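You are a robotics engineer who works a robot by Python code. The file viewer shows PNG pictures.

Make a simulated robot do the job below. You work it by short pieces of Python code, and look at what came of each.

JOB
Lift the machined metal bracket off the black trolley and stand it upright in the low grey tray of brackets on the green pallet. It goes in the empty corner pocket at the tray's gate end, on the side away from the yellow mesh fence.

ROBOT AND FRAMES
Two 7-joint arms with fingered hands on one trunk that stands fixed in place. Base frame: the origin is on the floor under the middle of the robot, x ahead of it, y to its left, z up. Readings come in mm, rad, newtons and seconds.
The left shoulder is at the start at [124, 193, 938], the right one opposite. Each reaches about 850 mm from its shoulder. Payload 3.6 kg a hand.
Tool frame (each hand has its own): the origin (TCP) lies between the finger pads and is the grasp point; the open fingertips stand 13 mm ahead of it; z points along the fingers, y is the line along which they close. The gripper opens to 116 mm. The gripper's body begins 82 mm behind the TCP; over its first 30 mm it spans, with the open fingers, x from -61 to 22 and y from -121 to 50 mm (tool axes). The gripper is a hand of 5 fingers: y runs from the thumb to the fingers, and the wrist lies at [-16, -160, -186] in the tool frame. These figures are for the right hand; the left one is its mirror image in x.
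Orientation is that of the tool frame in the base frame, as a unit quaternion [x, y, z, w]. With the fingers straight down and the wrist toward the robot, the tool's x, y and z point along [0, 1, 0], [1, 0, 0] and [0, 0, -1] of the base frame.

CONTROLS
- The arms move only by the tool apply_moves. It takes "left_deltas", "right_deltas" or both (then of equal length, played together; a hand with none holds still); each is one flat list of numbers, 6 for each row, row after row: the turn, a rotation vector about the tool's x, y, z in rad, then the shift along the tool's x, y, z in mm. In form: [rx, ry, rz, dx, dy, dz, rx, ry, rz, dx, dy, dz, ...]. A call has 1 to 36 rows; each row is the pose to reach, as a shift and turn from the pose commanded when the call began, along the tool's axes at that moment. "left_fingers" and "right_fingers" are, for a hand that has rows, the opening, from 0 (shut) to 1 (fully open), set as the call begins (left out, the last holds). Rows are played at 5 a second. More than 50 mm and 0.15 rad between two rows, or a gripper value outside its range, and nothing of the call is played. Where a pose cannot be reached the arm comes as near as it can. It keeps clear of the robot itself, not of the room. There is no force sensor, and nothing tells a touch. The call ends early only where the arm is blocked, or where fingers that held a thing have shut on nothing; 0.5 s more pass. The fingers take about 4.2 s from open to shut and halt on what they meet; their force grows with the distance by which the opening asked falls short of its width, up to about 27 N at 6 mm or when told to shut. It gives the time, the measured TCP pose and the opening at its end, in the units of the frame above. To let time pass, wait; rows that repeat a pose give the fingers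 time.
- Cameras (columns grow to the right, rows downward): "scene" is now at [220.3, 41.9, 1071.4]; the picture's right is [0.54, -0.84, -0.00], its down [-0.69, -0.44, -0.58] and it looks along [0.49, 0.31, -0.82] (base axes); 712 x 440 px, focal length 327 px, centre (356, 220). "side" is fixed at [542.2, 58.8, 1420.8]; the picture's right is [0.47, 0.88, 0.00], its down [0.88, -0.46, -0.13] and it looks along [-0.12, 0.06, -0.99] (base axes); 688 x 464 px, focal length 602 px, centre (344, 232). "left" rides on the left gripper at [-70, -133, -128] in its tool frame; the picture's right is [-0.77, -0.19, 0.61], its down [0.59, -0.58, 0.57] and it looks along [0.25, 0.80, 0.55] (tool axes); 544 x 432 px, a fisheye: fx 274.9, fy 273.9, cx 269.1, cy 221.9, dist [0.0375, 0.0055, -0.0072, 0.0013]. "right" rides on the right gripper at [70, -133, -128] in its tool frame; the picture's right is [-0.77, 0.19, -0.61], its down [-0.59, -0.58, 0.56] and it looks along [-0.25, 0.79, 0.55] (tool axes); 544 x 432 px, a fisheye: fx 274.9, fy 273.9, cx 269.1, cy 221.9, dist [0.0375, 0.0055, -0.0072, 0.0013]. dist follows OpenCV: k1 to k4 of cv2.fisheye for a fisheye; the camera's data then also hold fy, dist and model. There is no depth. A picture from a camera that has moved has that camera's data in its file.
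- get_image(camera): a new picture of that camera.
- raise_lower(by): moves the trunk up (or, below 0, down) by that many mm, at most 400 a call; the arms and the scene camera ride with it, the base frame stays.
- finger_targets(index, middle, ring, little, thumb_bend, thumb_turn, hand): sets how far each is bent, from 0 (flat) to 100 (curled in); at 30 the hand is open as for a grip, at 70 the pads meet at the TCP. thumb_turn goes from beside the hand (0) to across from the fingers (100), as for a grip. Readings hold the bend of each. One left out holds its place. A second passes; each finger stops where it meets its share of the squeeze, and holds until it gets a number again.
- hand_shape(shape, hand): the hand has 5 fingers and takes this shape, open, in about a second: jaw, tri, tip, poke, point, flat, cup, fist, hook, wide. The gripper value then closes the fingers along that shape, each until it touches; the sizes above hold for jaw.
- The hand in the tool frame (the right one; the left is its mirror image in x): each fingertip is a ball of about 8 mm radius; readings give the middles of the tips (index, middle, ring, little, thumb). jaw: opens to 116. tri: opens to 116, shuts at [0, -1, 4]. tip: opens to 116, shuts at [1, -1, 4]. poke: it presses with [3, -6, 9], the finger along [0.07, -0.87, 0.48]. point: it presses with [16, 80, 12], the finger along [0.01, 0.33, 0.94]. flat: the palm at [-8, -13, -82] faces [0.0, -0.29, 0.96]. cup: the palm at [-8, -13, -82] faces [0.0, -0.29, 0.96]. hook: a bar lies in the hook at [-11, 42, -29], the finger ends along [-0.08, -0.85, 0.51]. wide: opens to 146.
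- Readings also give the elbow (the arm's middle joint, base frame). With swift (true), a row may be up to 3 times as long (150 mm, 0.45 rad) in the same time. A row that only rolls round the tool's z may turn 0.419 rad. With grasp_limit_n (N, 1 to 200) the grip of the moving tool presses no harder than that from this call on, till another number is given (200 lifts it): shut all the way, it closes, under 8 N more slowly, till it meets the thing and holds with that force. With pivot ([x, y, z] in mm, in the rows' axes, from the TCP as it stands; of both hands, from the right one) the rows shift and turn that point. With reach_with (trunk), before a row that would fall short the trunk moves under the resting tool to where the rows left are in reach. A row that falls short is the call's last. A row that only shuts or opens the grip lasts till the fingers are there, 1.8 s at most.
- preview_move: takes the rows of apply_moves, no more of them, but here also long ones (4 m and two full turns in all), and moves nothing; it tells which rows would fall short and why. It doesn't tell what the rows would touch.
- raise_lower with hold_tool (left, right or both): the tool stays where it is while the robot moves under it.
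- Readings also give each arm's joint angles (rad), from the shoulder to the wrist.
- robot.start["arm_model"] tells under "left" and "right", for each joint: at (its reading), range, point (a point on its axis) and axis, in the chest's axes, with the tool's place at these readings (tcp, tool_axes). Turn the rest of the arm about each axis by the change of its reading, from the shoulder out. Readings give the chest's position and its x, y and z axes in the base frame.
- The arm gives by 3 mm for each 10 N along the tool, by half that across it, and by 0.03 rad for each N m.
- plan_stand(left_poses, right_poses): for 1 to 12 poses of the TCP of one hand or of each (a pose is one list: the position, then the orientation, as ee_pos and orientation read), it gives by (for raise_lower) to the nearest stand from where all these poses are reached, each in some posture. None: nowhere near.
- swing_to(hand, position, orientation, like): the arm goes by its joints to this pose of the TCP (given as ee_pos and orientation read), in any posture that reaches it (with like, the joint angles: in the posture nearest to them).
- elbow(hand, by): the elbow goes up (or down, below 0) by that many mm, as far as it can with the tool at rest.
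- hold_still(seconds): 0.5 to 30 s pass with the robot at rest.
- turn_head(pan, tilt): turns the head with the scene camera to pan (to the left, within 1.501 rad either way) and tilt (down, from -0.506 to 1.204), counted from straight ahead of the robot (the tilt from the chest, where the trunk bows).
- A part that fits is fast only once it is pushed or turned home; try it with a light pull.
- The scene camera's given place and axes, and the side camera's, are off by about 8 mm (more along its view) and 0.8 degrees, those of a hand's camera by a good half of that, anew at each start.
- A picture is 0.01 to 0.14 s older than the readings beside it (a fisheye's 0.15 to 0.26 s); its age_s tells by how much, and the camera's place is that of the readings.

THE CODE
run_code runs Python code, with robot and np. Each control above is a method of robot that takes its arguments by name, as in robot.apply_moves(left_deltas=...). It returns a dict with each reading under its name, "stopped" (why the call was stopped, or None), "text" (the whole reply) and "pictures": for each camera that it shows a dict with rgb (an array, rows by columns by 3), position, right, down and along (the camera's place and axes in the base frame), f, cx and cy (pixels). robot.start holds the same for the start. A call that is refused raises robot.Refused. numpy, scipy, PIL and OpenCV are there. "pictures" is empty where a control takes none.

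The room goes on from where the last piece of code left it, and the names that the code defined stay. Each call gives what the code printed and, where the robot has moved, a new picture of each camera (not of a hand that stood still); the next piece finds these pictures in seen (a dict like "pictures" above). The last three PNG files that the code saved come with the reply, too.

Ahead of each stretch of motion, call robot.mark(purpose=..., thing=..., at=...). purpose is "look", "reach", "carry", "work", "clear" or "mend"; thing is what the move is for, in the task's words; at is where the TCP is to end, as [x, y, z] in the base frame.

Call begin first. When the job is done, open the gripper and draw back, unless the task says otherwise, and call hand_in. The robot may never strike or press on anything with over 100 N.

Request:
begin()

```text
The code runs in /workdir/runs/start0.
time: 0.0
left_ee_pos: [419.3, 104.3, 546.4]
left_orientation: [0.707, 0.707, 0.0, 0.0]
left_gripper_width: 116.1
left_shape: jaw
left_bend: [30.0, 30.0, 30.0, 30.0, 30.0, 98.0]
left_fingertips: [[-9.4, 65.8, 4.7], [10.0, 66.5, 4.7], [28.0, 65.9, 0.7], [44.0, 65.7, -20.1], [-0.1, -66.2, 3.0]]
left_joint angles: [-0.11, 0.18, -0.436, 2.461, -0.375, -1.185, 0.424]
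left_elbow: [5.5, 235.5, 649.1]
right_ee_pos: [356.3, -318.1, 479.4]
right_orientation: [0.706, 0.708, 0.0, 0.001]
right_gripper_width: 115.9
right_shape: jaw
right_bend: [30.0, 30.0, 30.0, 30.0, 30.0, 98.0]
right_fingertips: [[8.5, 65.9, 5.0], [-9.9, 66.3, 5.3], [-27.6, 65.6, -0.6], [-43.5, 66.2, -20.1], [0.1, -66.6, 4.8]]
right_joint angles: [-0.492, 0.529, 0.115, 2.215, 0.386, -0.515, 0.187]
right_elbow: [-81.3, -346.2, 756.6]
trunk travel left (down, up): [-137.0, 625.0]
chest position: [107.6, -0.2, 945.8]
chest axes: [[0.934, 0.0, -0.3573], [0.0, 1.0, 0.0001], [0.3573, -0.0001, 0.934]]
head pan, tilt: [0.567, 0.956]
at 0 s; pictures: scene, right, left, side
```

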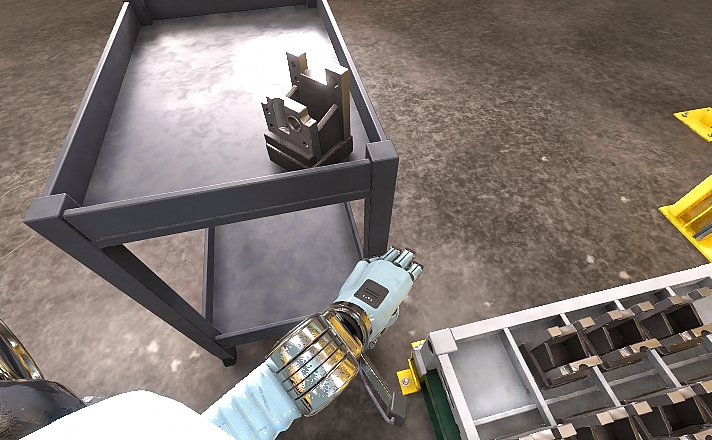

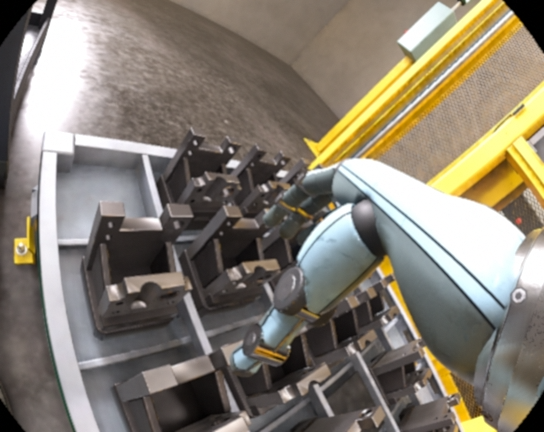

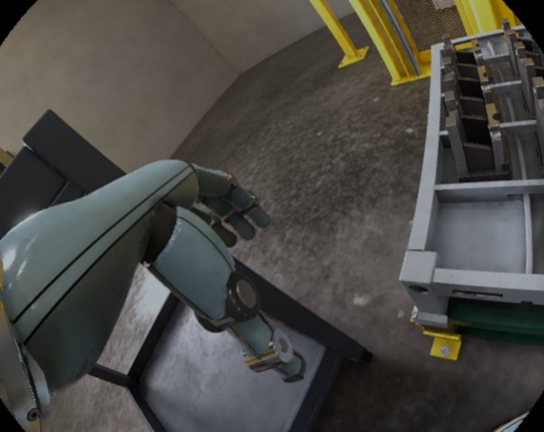

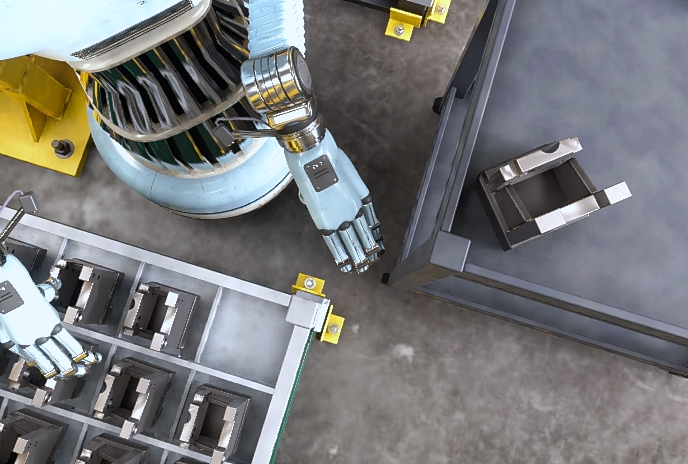

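```python
import cv2, os, json
from PIL import Image
S=robot.start
print(S.keys())
P=S['pictures']
for k,p in P.items():
    print(k,{a:(b if a!='rgb' else b.shape) for a,b in p.items()})
print(json.dumps(S['arm_model']))
def crop(p,box,s,name):
    im=Image.fromarray(p['rgb']).crop(box)
    im=im.resize((int(im.width*s),int(im.height*s)),Image.BICUBIC)
    im.save(name)
crop(P['scene'],(240,30,400,190),6,'a.png')
crop(P['side'],(460,115,650,270),6,'b.png')
crop(P['side'],(0,190,360,464),3.5,'c.png')
```

```text
dict_keys(['stopped', 'text', 'time', 'left_ee_pos', 'left_orientation', 'left_gripper_width', 'left_shape', 'left_bend', 'left_fingertips', 'left_joint angles', 'left_elbow', 'right_ee_pos', 'right_orientation', 'right_gripper_width', 'right_shape', 'right_bend', 'right_fingertips', 'right_joint angles', 'right_elbow', 'trunk travel left (down, up)', 'chest position', 'chest axes', 'head pan, tilt', 'pictures', 'arm_model'])
scene {'position': array([ 220.3,   41.9, 1071.4]), 'right': array([ 5.369e-01, -8.436e-01, -2.000e-04]), 'down': array([-0.6896, -0.4387, -0.5762]), 'along': array([ 0.486 ,  0.3095, -0.8173]), 'f': 327.4, 'cx': 356.0, 'cy': 220.0, 'age_s': 0.025, 'rgb': (440, 712, 3)}
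right {'position': array([ 222.9, -248.3,  607.1]), 'right': array([ 0.1879, -0.7688,  0.6113]), 'down': array([-0.5773, -0.5899, -0.5646]), 'along': array([ 0.7947, -0.2468, -0.5546]), 'f': 274.9, 'cx': 269.1, 'cy': 221.9, 'fy': 273.9, 'dist': array([ 0.0375,  0.0055, -0.0072,  0.0013]), 'model': 'fisheye', 'age_s': 0.205, 'rgb': (432, 544, 3)}
left {'position': array([287.1,  34.4, 673.4]), 'right': array([-0.1847, -0.7684, -0.6127]), 'down': array([-0.575 ,  0.5901, -0.5668]), 'along': array([ 0.7971,  0.2476, -0.5508]), 'f': 274.9, 'cx': 269.1, 'cy': 221.9, 'fy': 273.9, 'dist': array([ 0.0375,  0.0055, -0.0072,  0.0013]), 'model': 'fisheye', 'age_s': 0.226, 'rgb': (432, 544, 3)}
side {'position': array([ 542.2,   58.8, 1420.8]), 'right': array([0.4669, 0.8843, 0.    ]), 'down': array([ 0.8766, -0.4629, -0.1317]), 'along': array([-0.1164,  0.0615, -0.9913]), 'f': 601.7, 'cx': 344.0, 'cy': 232.0, 'age_s': 0.02, 'rgb': (464, 688, 3)}
{"left": {"at": [-0.10943, 0.17925, -0.43633, 2.46022, -0.3749, -1.18455, 0.42377], "range": [[-1.15192, 2.96706], [-0.40143, 2.56563], [-2.56563, 2.56563], [0.03491, 2.51327], [-2.86234, 2.86234], [-2.00713, 2.00713], [-3.00197, 3.00197]], "point": [[19.8, 124.7, 0.0], [17.6, 192.7, 0.2], [7.5, 209.2, -91.4], [10.3, 236.5, -310.0], [89.2, 195.9, -271.7], [217.4, 121.4, -143.8], [268.8, 121.4, -163.6]], "axis": [[0.0, -0.9554, -0.2954], [0.9941, 0.0322, -0.1041], [0.1081, -0.1765, 0.9784], [-0.4083, -0.9052, -0.1182], [-0.6549, 0.3806, -0.6528], [-0.1471, -0.9116, -0.3839], [-0.9333, -0.0006, 0.359]], "slides": [false, false, false, false, false, false, false], "tcp": [433.6, 105.3, -260.6], "tool_axes": [[-0.0006, 1.0, 0.0], [0.9338, 0.0005, 0.3577], [0.3577, 0.0003, -0.9338]]}, "right": {"at": [-0.49148, 0.52901, 0.11502, 2.21535, 0.38554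, -0.5154, 0.1864], "range": [[-1.15192, 2.96706], [-0.40143, 2.56563], [-2.56563, 2.56563], [0.03491, 2.51327], [-2.86234, 2.86234], [-2.00713, 2.00713], [-3.00197, 3.00197]], "point": [[19.8, -124.4, 0.1], [10.3, -191.8, 2.4], [-32.7, -235.8, -68.1], [-107.2, -345.6, -244.1], [-11.5, -352.3, -255.7], [181.6, -334.2, -228.6], [232.9, -334.2, -248.4]], "axis": [[-0.0001, -0.9553, 0.2957], [-0.8817, 0.1396, 0.4507], [-0.4595, -0.4707, -0.7532], [0.0051, -0.8494, 0.5277], [0.9861, 0.0921, 0.1387], [0.0673, -0.9825, 0.1738], [0.933, 0.0002, -0.3599]], "slides": [false, false, false, false, false, false, false], "tcp": [397.7, -318.0, -345.5], "tool_axes": [[-0.0006, 1.0, -0.0009], [0.9342, 0.0009, 0.3568], [0.3568, -0.0006, -0.9342]]}}
at 0 s; pictures: a.png, b.png, c.png
```

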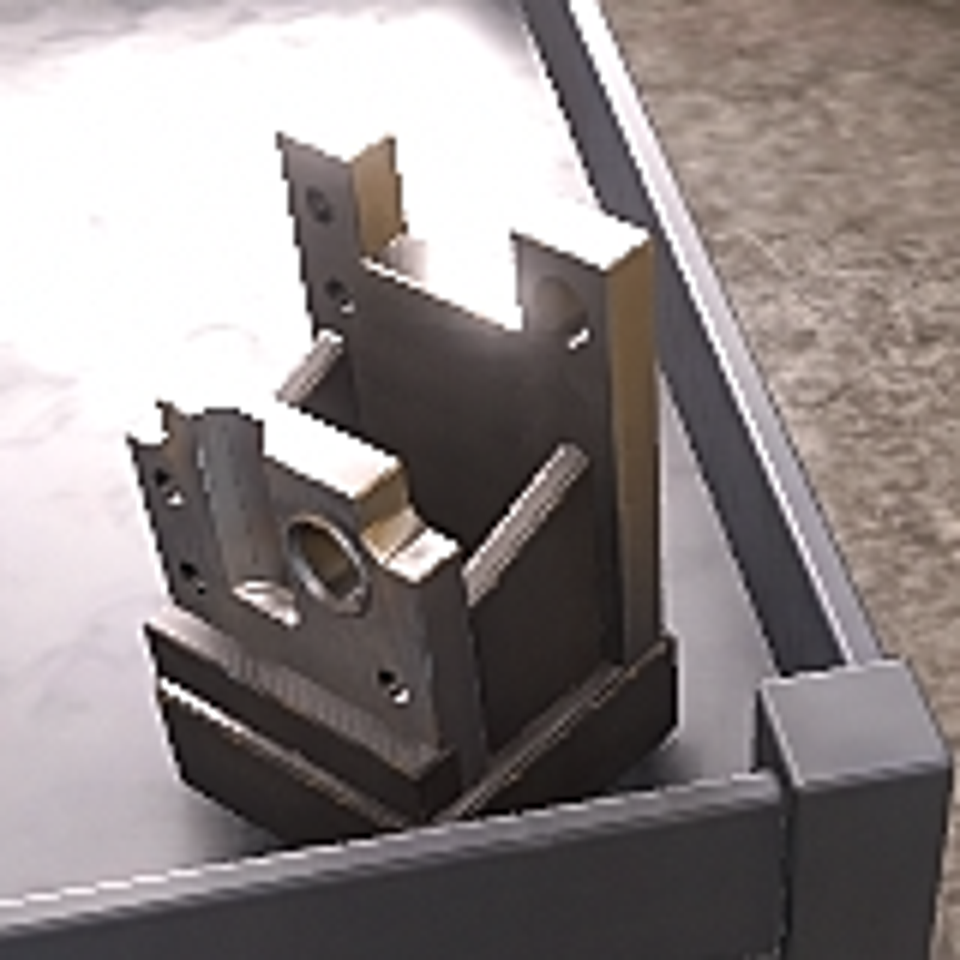

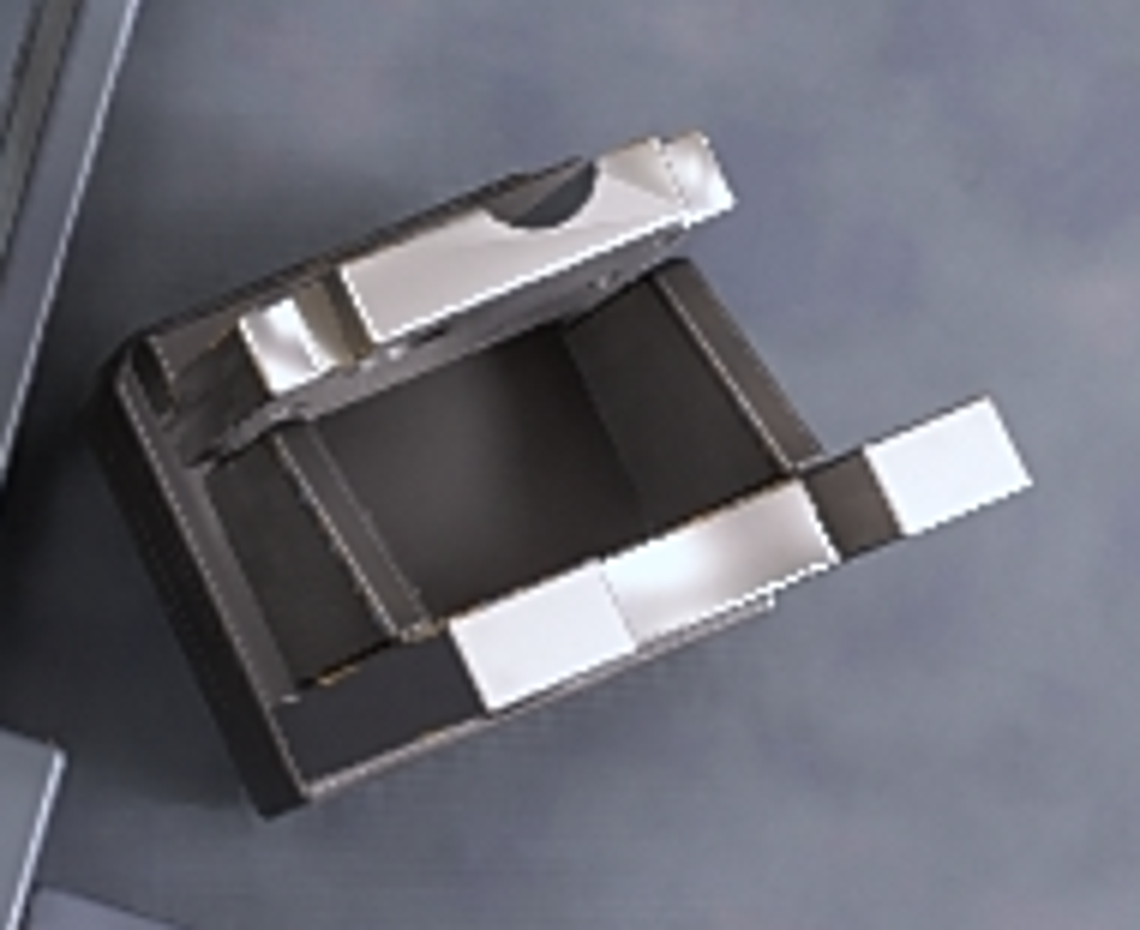

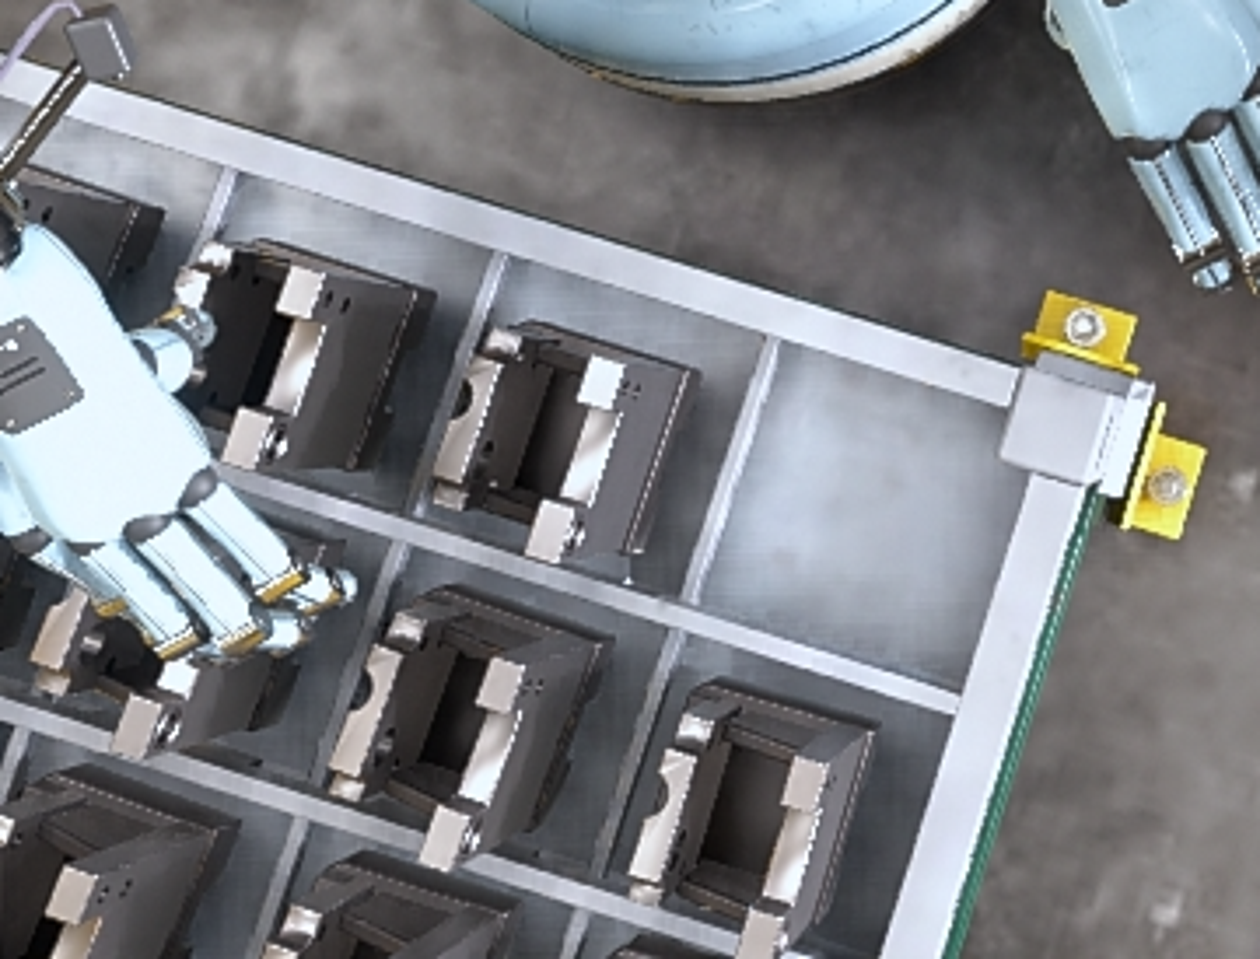

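```python
crop(P['scene'],(380,240,712,440),4,'a.png')
crop(P['right'],(0,0,544,432),2.5,'b.png')
crop(P['left'],(272,0,544,432),3,'c.png')
```

```text
at 0 s; pictures: a.png, b.png, c.png
```

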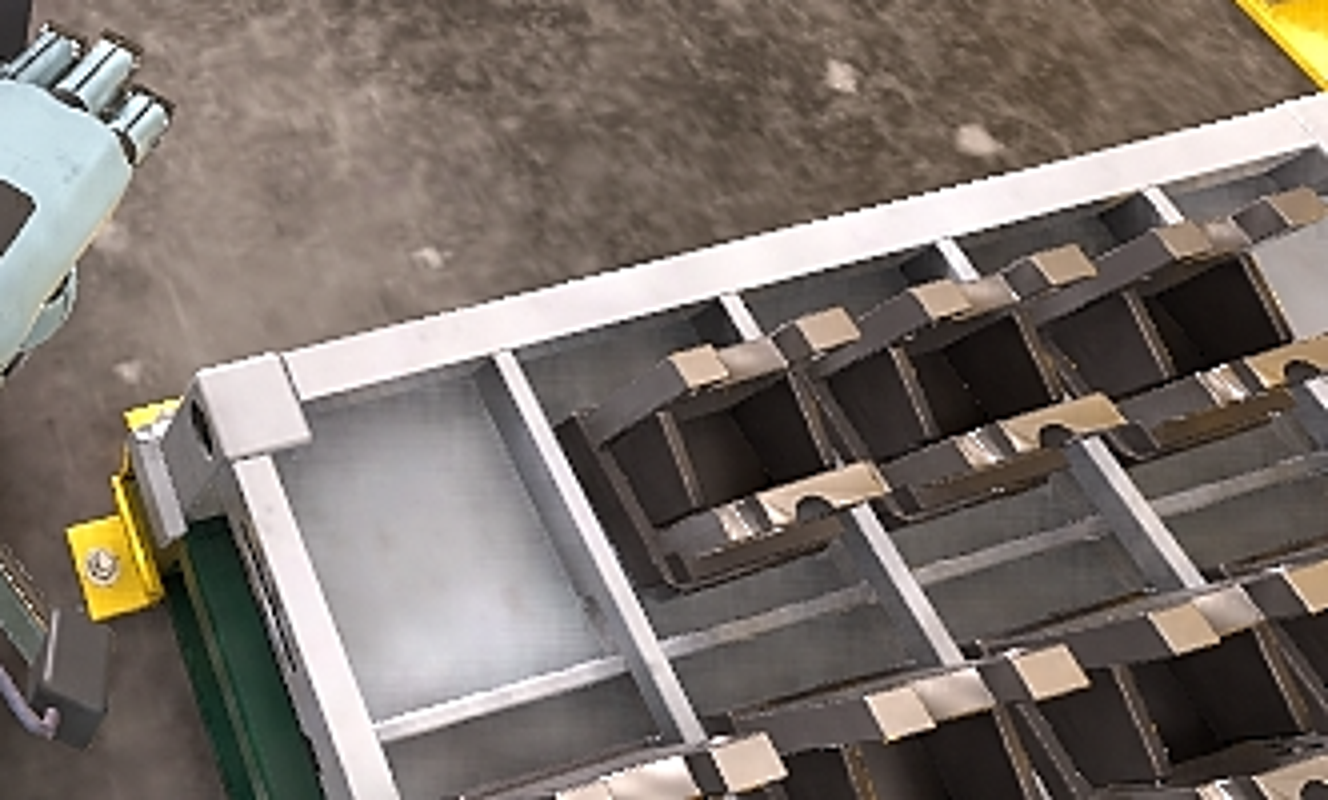

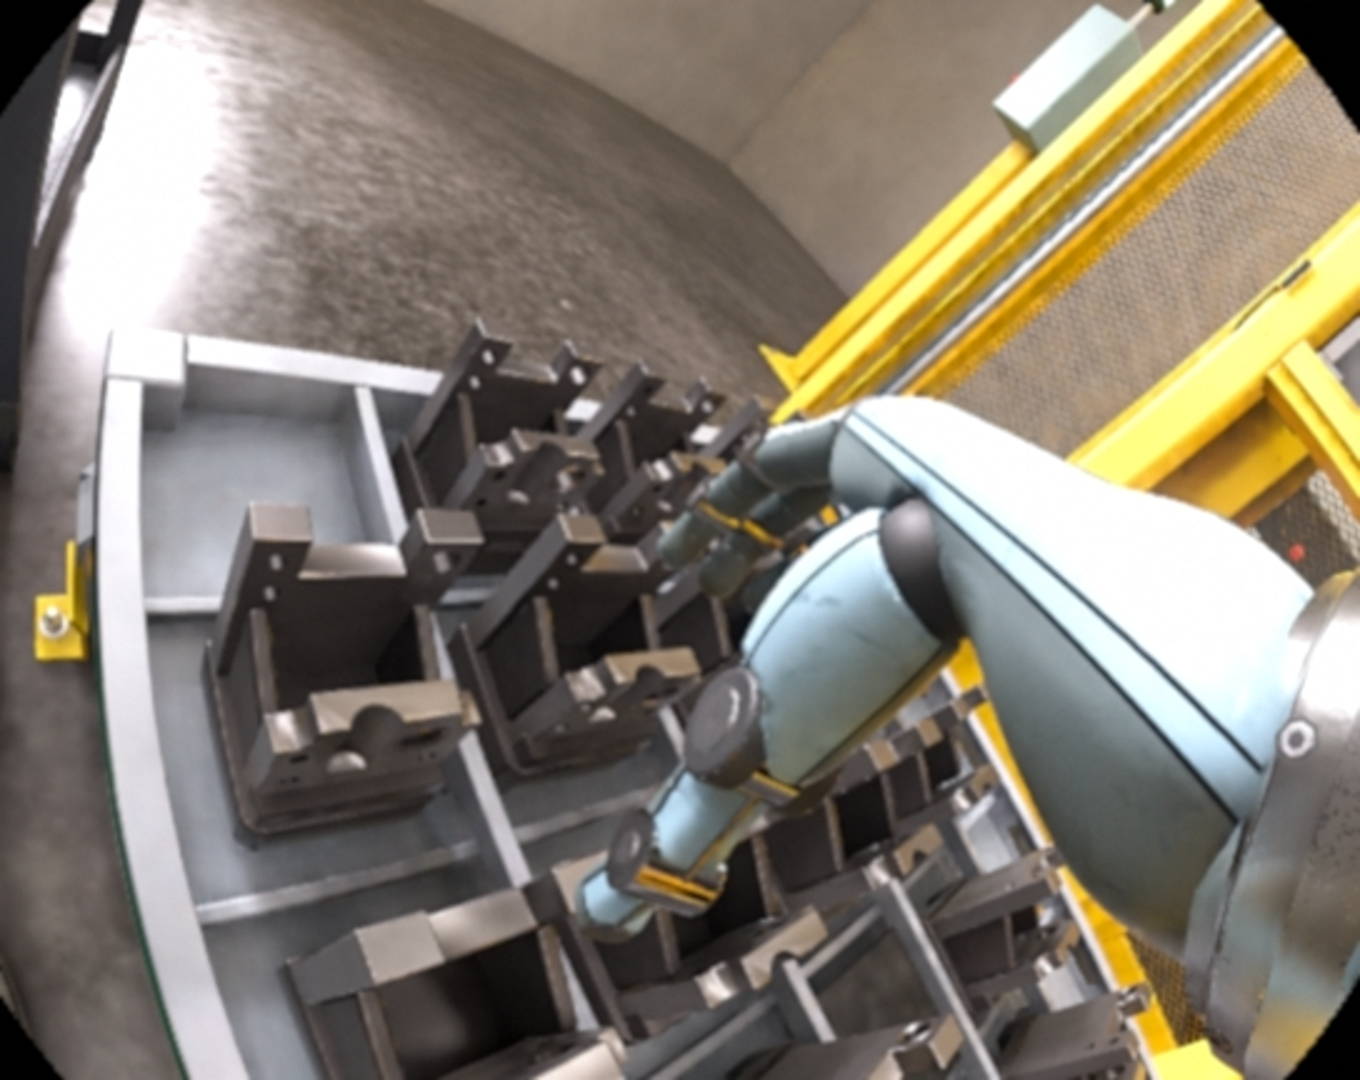

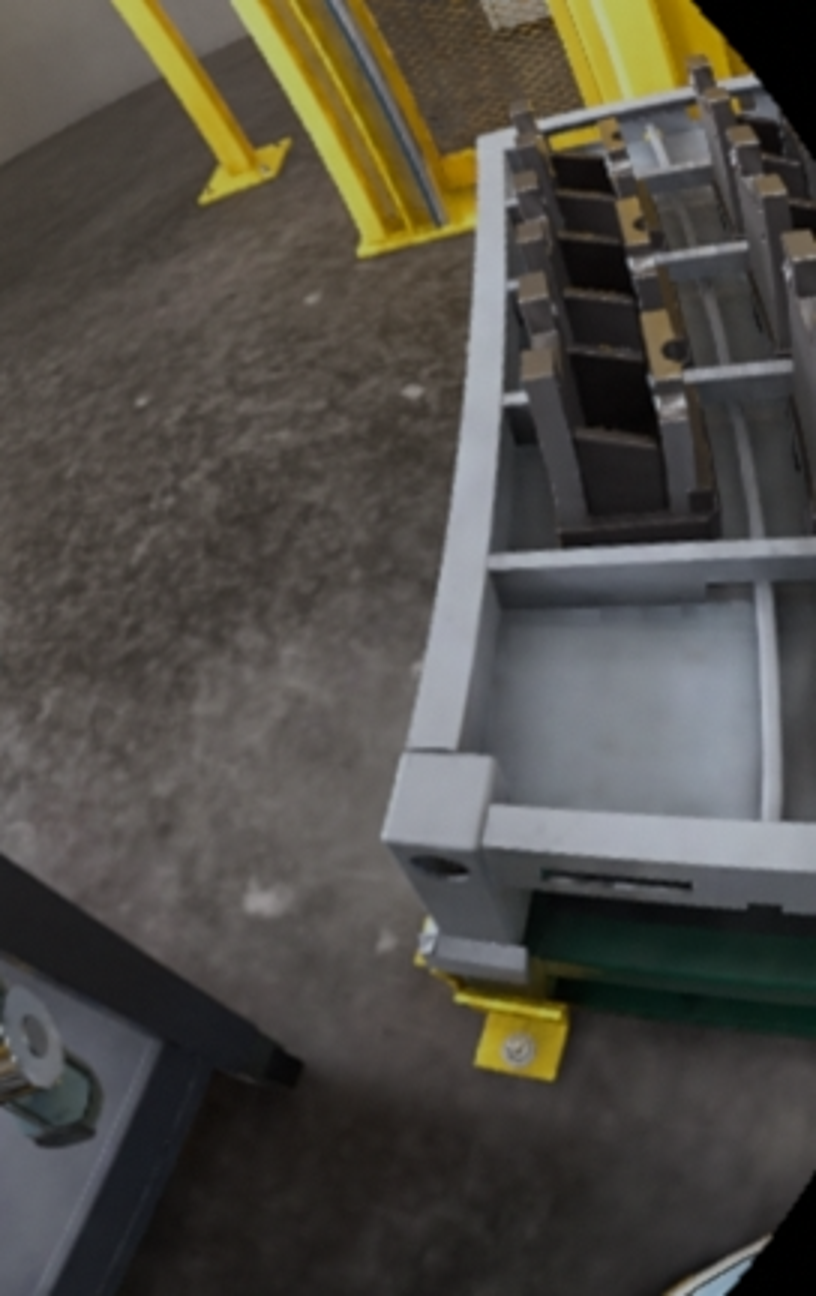

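```python
from scipy.spatial.transform import Rotation as Rot
from scipy.optimize import least_squares
np.set_printoptions(precision=1,suppress=True,linewidth=150)
def axes(p):
    M=np.array([p['right'],p['down'],p['along']],float).T
    u,s,vt=np.linalg.svd(M); return u@vt
def ray(p,uv):
    u,v=uv
    if p.get('model')=='fisheye':
        K=np.array([[p['f'],0,p['cx']],[0,p['fy'],p['cy']],[0,0,1]])
        x=(u-p['cx'])/p['f']; y=(v-p['cy'])/p['fy']; td=np.hypot(x,y); t=td; k=p['dist']
        for i in range(20): t=td/(1+k[0]*t**2+k[1]*t**4+k[2]*t**6+k[3]*t**8)
        d=np.array([np.sin(t)*x/td,np.sin(t)*y/td,np.cos(t)])
    else:
        d=np.array([(u-p['cx'])/p['f'],(v-p['cy'])/p['f'],1]); d/=np.linalg.norm(d)
    return np.array(p['position'],float),axes(p)@d
def proj(p,X):
    c=(np.atleast_2d(X)-p['position'])@axes(p)
    if p.get('model')=='fisheye':
        r=np.hypot(c[:,0],c[:,1]); t=np.arctan2(r,c[:,2]); k=p['dist']
        td=t*(1+k[0]*t**2+k[1]*t**4+k[2]*t**6+k[3]*t**8)
        o=np.stack([p['cx']+p['f']*td*c[:,0]/r,p['cy']+p['fy']*td*c[:,1]/r],1)
    else:
        o=np.stack([p['cx']+p['f']*c[:,0]/c[:,2],p['cy']+p['f']*c[:,1]/c[:,2]],1)
    return o[0] if np.ndim(X)==1 else o
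def tri(obs):
    A=np.zeros((3,3));b=np.zeros(3);R=[ray(p,uv) for p,uv in obs]
    for o,d in R:
        M=np.eye(3)-np.outer(d,d);A+=M;b+=M@o
    X=np.linalg.solve(A,b)
    return X,np.array([np.linalg.norm(np.cross(X-o,d)) for o,d in R])
def onz(p,uv,z):
    o,d=ray(p,uv); return o+d*(z-o[2])/d[2]
def C(box,s): return lambda x,y:(box[0]+x/s-0.5,box[1]+y/s-0.5)
a=C((240,30),6); b=C((460,115),6)
br={'bigFO':(a(610,270),b(450,620)),'bigBO':(a(655,235),b(488,712)),'bigFI':(a(512,233),b(600,560)),
'smFO':(a(277,133),b(990,396)),'smFI':(a(350,162),b(866,447)),'smBI':(a(392,135),b(903,535)),
'shF':(a(355,497),b(340,265)),'shB':(a(400,462),b(375,342)),'stepF':(a(415,583),b(240,318)),'stepB':(a(460,545),b(274,396)),
'step2F':(a(127,436),b(702,132)),'baseB':(a(675,635),b(308,798)),'baseBlow':(a(678,735),b(265,820))}
for k,(u,v) in br.items(): print(k,*tri([(P['scene'],u),(P['side'],v)]))
crop(P['side'],(370,200,520,320),8,'a.png')
crop(P['scene'],(330,120,440,220),8,'b.png')
crop(P['side'],(180,260,360,410),7,'c.png')
```

```text
bigFO [547.8 270.8 832.1] [2.1 2.1]
bigBO [563.8 269.  832.6] [2.7 2.7]
bigFI [550.5 298.7 830.4] [2.4 2.4]
smFO [556.8 371.  829.5] [2.6 2.6]
smFI [554.7 347.6 830.4] [2.4 2.4]
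smBI [570.  346.4 829.9] [3.2 3.2]
shF [484.4 295.7 803.7] [2.3 2.3]
shB [499.1 294.4 804. ] [2.6 2.6]
stepF [483.1 280.9 788. ] [2.2 2.2]
stepB [498.3 279.3 788.7] [2.6 2.6]
step2F [491.7 373.3 785.3] [2.5 2.5]
baseB [566.8 268.2 719.5] [1.7 1.7]
baseBlow [568.  268.8 682.5] [1.4 1.4]
at 0 s; pictures: a.png, b.png, c.png
```

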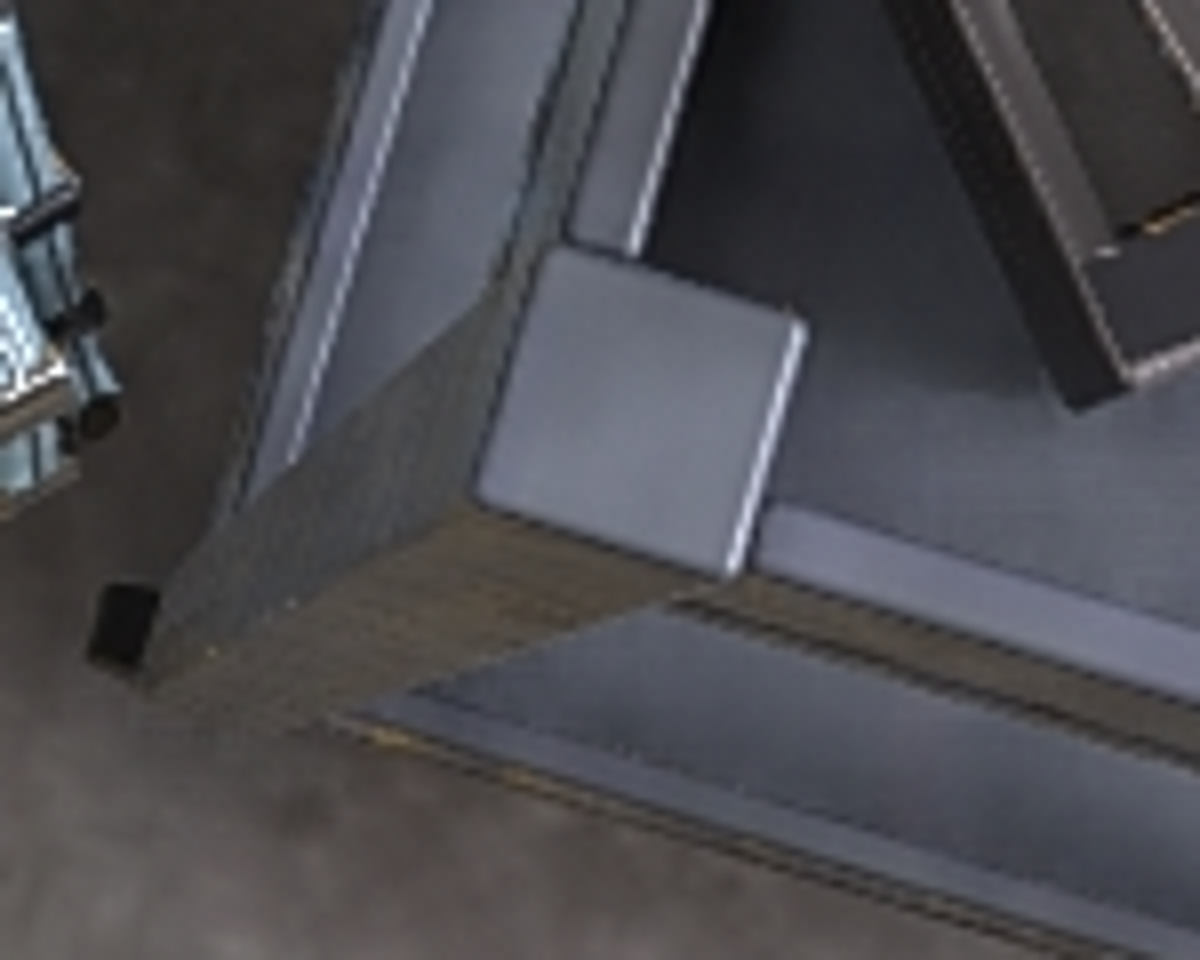

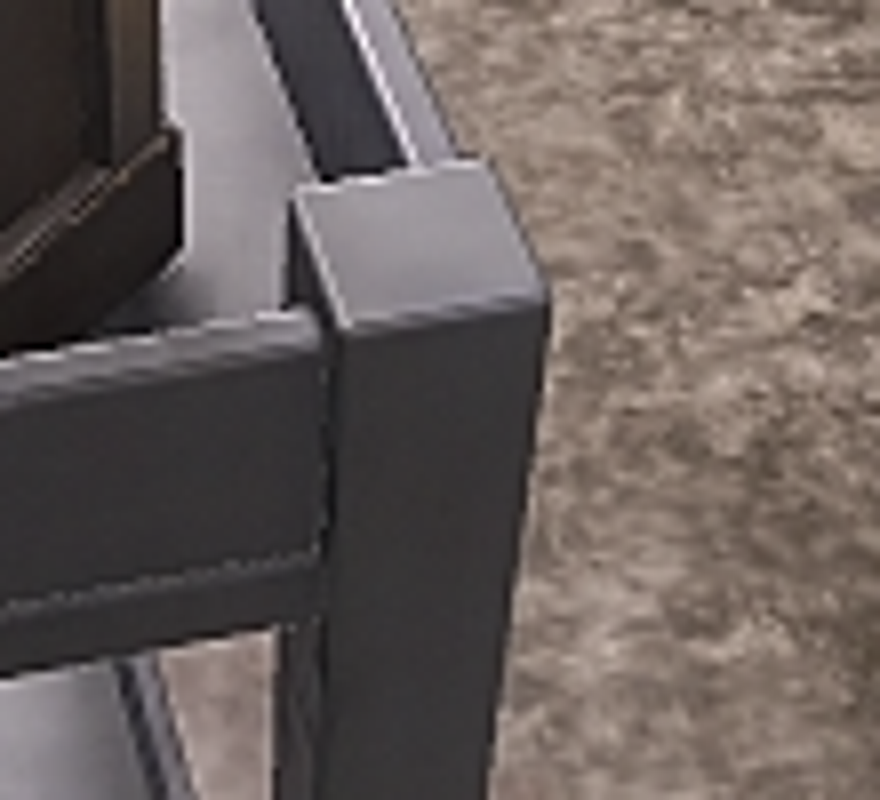

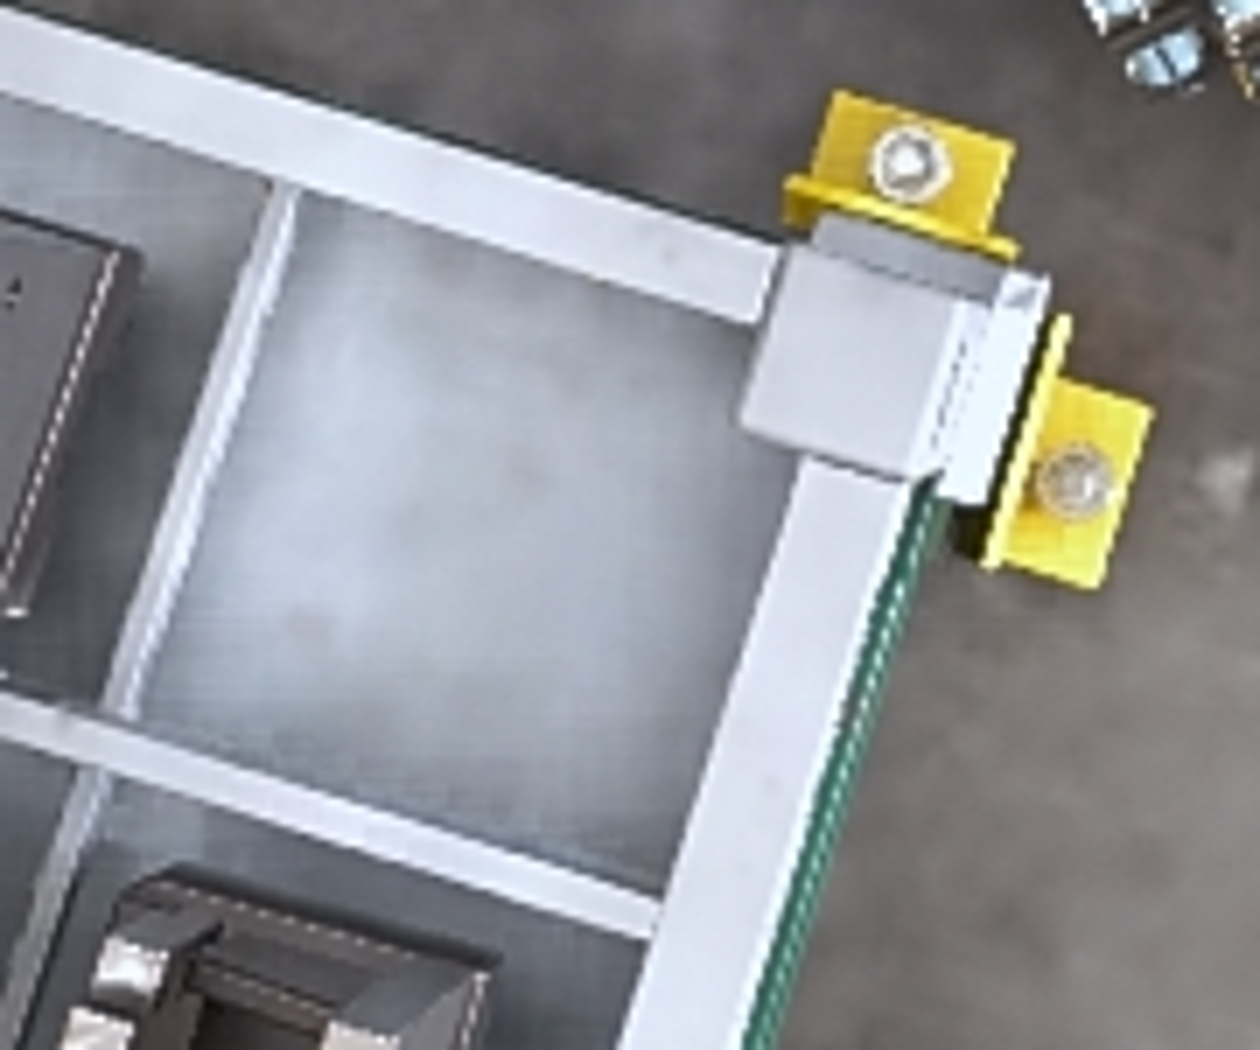

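```python
s2=C((380,240),4); r=C((0,0),2.5); l=C((272,0),3); c=C((180,260),7); c0=C((0,190),3.5); t1=C((370,200),8); t2=C((330,120),8)
OB={k:{'scene':u,'side':v} for k,(u,v) in br.items()}
OB.update({
'postI':dict(side=c(740,428),scene=s2(312,440),right=r(183,381),left=l(493,757)),
'postO':dict(side=c(958,297),scene=s2(197,373),right=r(111,329),left=l(383,838)),
'postA':dict(side=c(790,243),scene=s2(228,460),right=r(107,375),left=l(480,847)),
'postB':dict(side=c(905,480),scene=s2(277,353),right=r(183,333),left=l(403,752)),
'div1':dict(side=c(662,903),scene=s2(495,355),right=r(356,388),left=l(490,571)),
'div2':dict(side=c(650,940),scene=s2(513,350),right=r(371,389),left=l(491,553)),
'bolt':dict(side=c(908,160),scene=s2(100,566),right=r(52,620),left=l(518,1050)),
'y1':dict(side=c(838,90),scene=s2(90,621),left=l(555,1080),right=r(36,659)),
'y2':dict(side=c(1015,143),scene=s2(66,529),left=l(476,1068),right=r(35,595)),
'e01s':dict(side=c0(805,783),scene=s2(698,367),left=l(538,362)),
'e10s':dict(side=c0(601,382),right=r(280,523)),
'e10b':dict(side=c0(553,530),right=r(447,527),scene=s2(750,763)),
'e11s':dict(side=c0(502,684),right=r(582,530),scene=s2(899,714)),
'e11b':dict(side=c0(448,840),scene=s2(1050,672)),
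'tp1':dict(side=t1(557,243),scene=t2(345,335)),'tp2':dict(side=t1(808,322),scene=t2(293,190)),
'tp3':dict(side=t1(737,580),scene=t2(487,160)),'tp4':dict(side=t1(475,497),scene=t2(548,298)),
})
for k,o in OB.items(): print(k,*tri([(P[n],uv) for n,uv in o.items()]))
names=['scene','side','left','right']
def adj(p,x):
    q=dict(p);M=axes(p); q['position']=np.array(p['position'])+M@x[:3]
    M=M@Rot.from_rotvec(x[3:6]).as_matrix(); q['right'],q['down'],q['along']=M.T; return q
keys=list(OB)
X0=np.array([tri([(P[n],uv) for n,uv in OB[k].items()])[0] for k in keys])
groups=[['bigFO','bigBO','bigFI','smFO','smFI','smBI'],['postI','postO','postA','postB'],['e01s','e10s','e10b','e11s','e11b'],['tp1','tp2','tp3','tp4'],['y1','y2']]
def res(x):
    Q={n:adj(P[n],x[6*i:6*i+6]) for i,n in enumerate(names)}
    X=dict(zip(keys,x[24:].reshape(-1,3))); R=[]
    for k in keys:
        for n,uv in OB[k].items(): R+=list((proj(Q[n],X[k])-uv)/0.6)
    for i,n in enumerate(names):
        s=1 if i<2 else .55
        R+=list(x[6*i:6*i+3]/(np.array([4,4,7])*s))+list(x[6*i+3:6*i+6]/(0.008*s))
    for g in groups:
        z=np.array([X[k][2] for k in g]); R+=list((z-z.mean())/0.5)
    R.append((X['y1'][2]-5)/4)
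    return np.array(R)
sol=least_squares(res,np.r_[np.zeros(24),X0.ravel()],x_scale=np.r_[np.tile([5,5,5,.01,.01,.01],4),np.ones(X0.size)*5])
print(sol.cost,len(sol.fun)-len(sol.x))
CAL={n:sol.x[6*i:6*i+6] for i,n in enumerate(names)}
for n in names: print(n,CAL[n][:3],np.degrees(CAL[n][3:]))
X=dict(zip(keys,sol.x[24:].reshape(-1,3)))
for k in keys: print(k,X[k])
Q={n:adj(P[n],CAL[n]) for n in names}
def tips(S,h):
    return np.array(S[h+'_ee_pos'])+Rot.from_quat(S[h+'_orientation']).apply(np.array(S[h+'_fingertips']))
def overlay(p,box,s,name,pts=(),lines=(),col=(255,0,0)):
    im=Image.fromarray(p['rgb']).crop(box); im=np.array(im.resize((int(im.width*s),int(im.height*s)),Image.BICUBIC))
    f=lambda X:tuple(int(round(v)) for v in (proj(p,np.array(X,float))+0.5-box[:2])*s)
    for X in pts: cv2.circle(im,f(X),4,col,1)
    for A,B in lines:
        A=np.array(A,float);B=np.array(B,float)
        for t in np.arange(6): cv2.line(im,f(A+(B-A)*t/6),f(A+(B-A)*(t+1)/6),(0,255,0),1)
    Image.fromarray(im).save(name)
T=np.vstack([tips(S,'left'),tips(S,'right')])
overlay(Q['side'],(0,180,400,400),3.5,'a.png',T)
overlay(Q['left'],(140,140,340,400),4,'b.png',T[:5])
overlay(Q['scene'],(340,230,440,350),7,'c.png',T[:5])
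```

```text
bigFO [547.8 270.8 832.1] [2.1 2.1]
bigBO [563.8 269.  832.6] [2.7 2.7]
bigFI [550.5 298.7 830.4] [2.4 2.4]
smFO [556.8 371.  829.5] [2.6 2.6]
smFI [554.7 347.6 830.4] [2.4 2.4]
smBI [570.  346.4 829.9] [3.2 3.2]
shF [484.4 295.7 803.7] [2.3 2.3]
shB [499.1 294.4 804. ] [2.6 2.6]
stepF [483.1 280.9 788. ] [2.2 2.2]
stepB [498.3 279.3 788.7] [2.6 2.6]
step2F [491.7 373.3 785.3] [2.5 2.5]
baseB [566.8 268.2 719.5] [1.7 1.7]
baseBlow [568.  268.8 682.5] [1.4 1.4]
postI [503.5 -44.6 295.4] [2.1 6.8 3.4 4.6]
postO [501.8  23.9 293.5] [2.  4.2 4.  6.2]
postA [467.4 -10.8 295.8] [1.1 4.9 2.  3.9]
postB [537.  -10.3 296. ] [2.4 4.7 4.1 5.4]
div1 [ 604.9 -118.7  292.4] [0.5 5.5 4.1 2.9]
div2 [ 612.2 -126.4  294.8] [0.7 5.3 4.1 2.8]
bolt [442.   19.2   7.2] [1.5 8.  2.1 7.7]
y1 [408.6   8.2  -4.8] [1.9 8.3 6.8 2.2]
y2 [452.1  53.2  -2.8] [2.3 8.5 7.2 2.2]
e01s [ 600.7 -186.   401.9] [1.5 3.1 1.7]
e10s [ 385.4 -187.2  398.4] [1.9 1.9]
e10b [ 437.7 -241.   402. ] [2.8 5.6 7.3]
e11s [ 492.  -293.   401.4] [2.1 4.8 6.5]
e11b [ 543.9 -344.7  410. ] [4.3 4.3]
tp1 [510.7 198.1 745.8] [1.1 1.1]
tp2 [537.  224.3 746.3] [1.6 1.6]
tp3 [564.  198.4 745.3] [2.1 2.1]
tp4 [536.7 171.2 746.9] [2.1 2.1]
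26.013763488093698 95
scene [-1.2  3.5  5.8] [ 0.6 -0.1  0.6]
side [ 2.3 -1.9 -3.1] [0.1 0.  0.2]
left [1.4 0.1 1.5] [-0.2  0.1 -0.2]
right [ 1.5 -1.8 -2.3] [ 0.1 -0.1  0.4]
bigFO [547.9 273.8 830.7]
bigBO [564.1 271.9 830.8]
bigFI [550.7 301.2 830.4]
smFO [557.4 373.3 830.4]
smFI [555.2 350.2 830.5]
smBI [570.6 348.4 830.4]
shF [484.3 298.5 803.7]
shB [499.1 297.1 803.9]
stepF [482.8 283.6 788.1]
stepB [498.  281.9 788.7]
step2F [492.1 375.9 786.4]
baseB [566.3 270.9 720.1]
baseBlow [567.3 271.5 683.8]
postI [501.6 -40.5 299.6]
postO [499.5  27.3 299.3]
postA [466.   -7.  299.7]
postB [535.2  -6.6 299.6]
div1 [ 601.8 -114.5  296.2]
div2 [ 609.  -122.2  298.6]
bolt [440.8  23.9  13.9]
y1 [407.5  12.8   3.5]
y2 [451.   57.8   3.5]
e01s [ 596.9 -180.7  403.3]
e10s [ 383.5 -184.4  403.3]
e10b [ 435.6 -235.5  403.3]
e11s [ 489.2 -287.4  403.3]
e11b [ 541.4 -340.5  403.3]
tp1 [509.7 201.1 745.6]
tp2 [536.3 227.3 745.6]
tp3 [563.  200.9 745.4]
tp4 [535.7 174.1 745.6]
at 0 s; pictures: a.png, b.png, c.png
```

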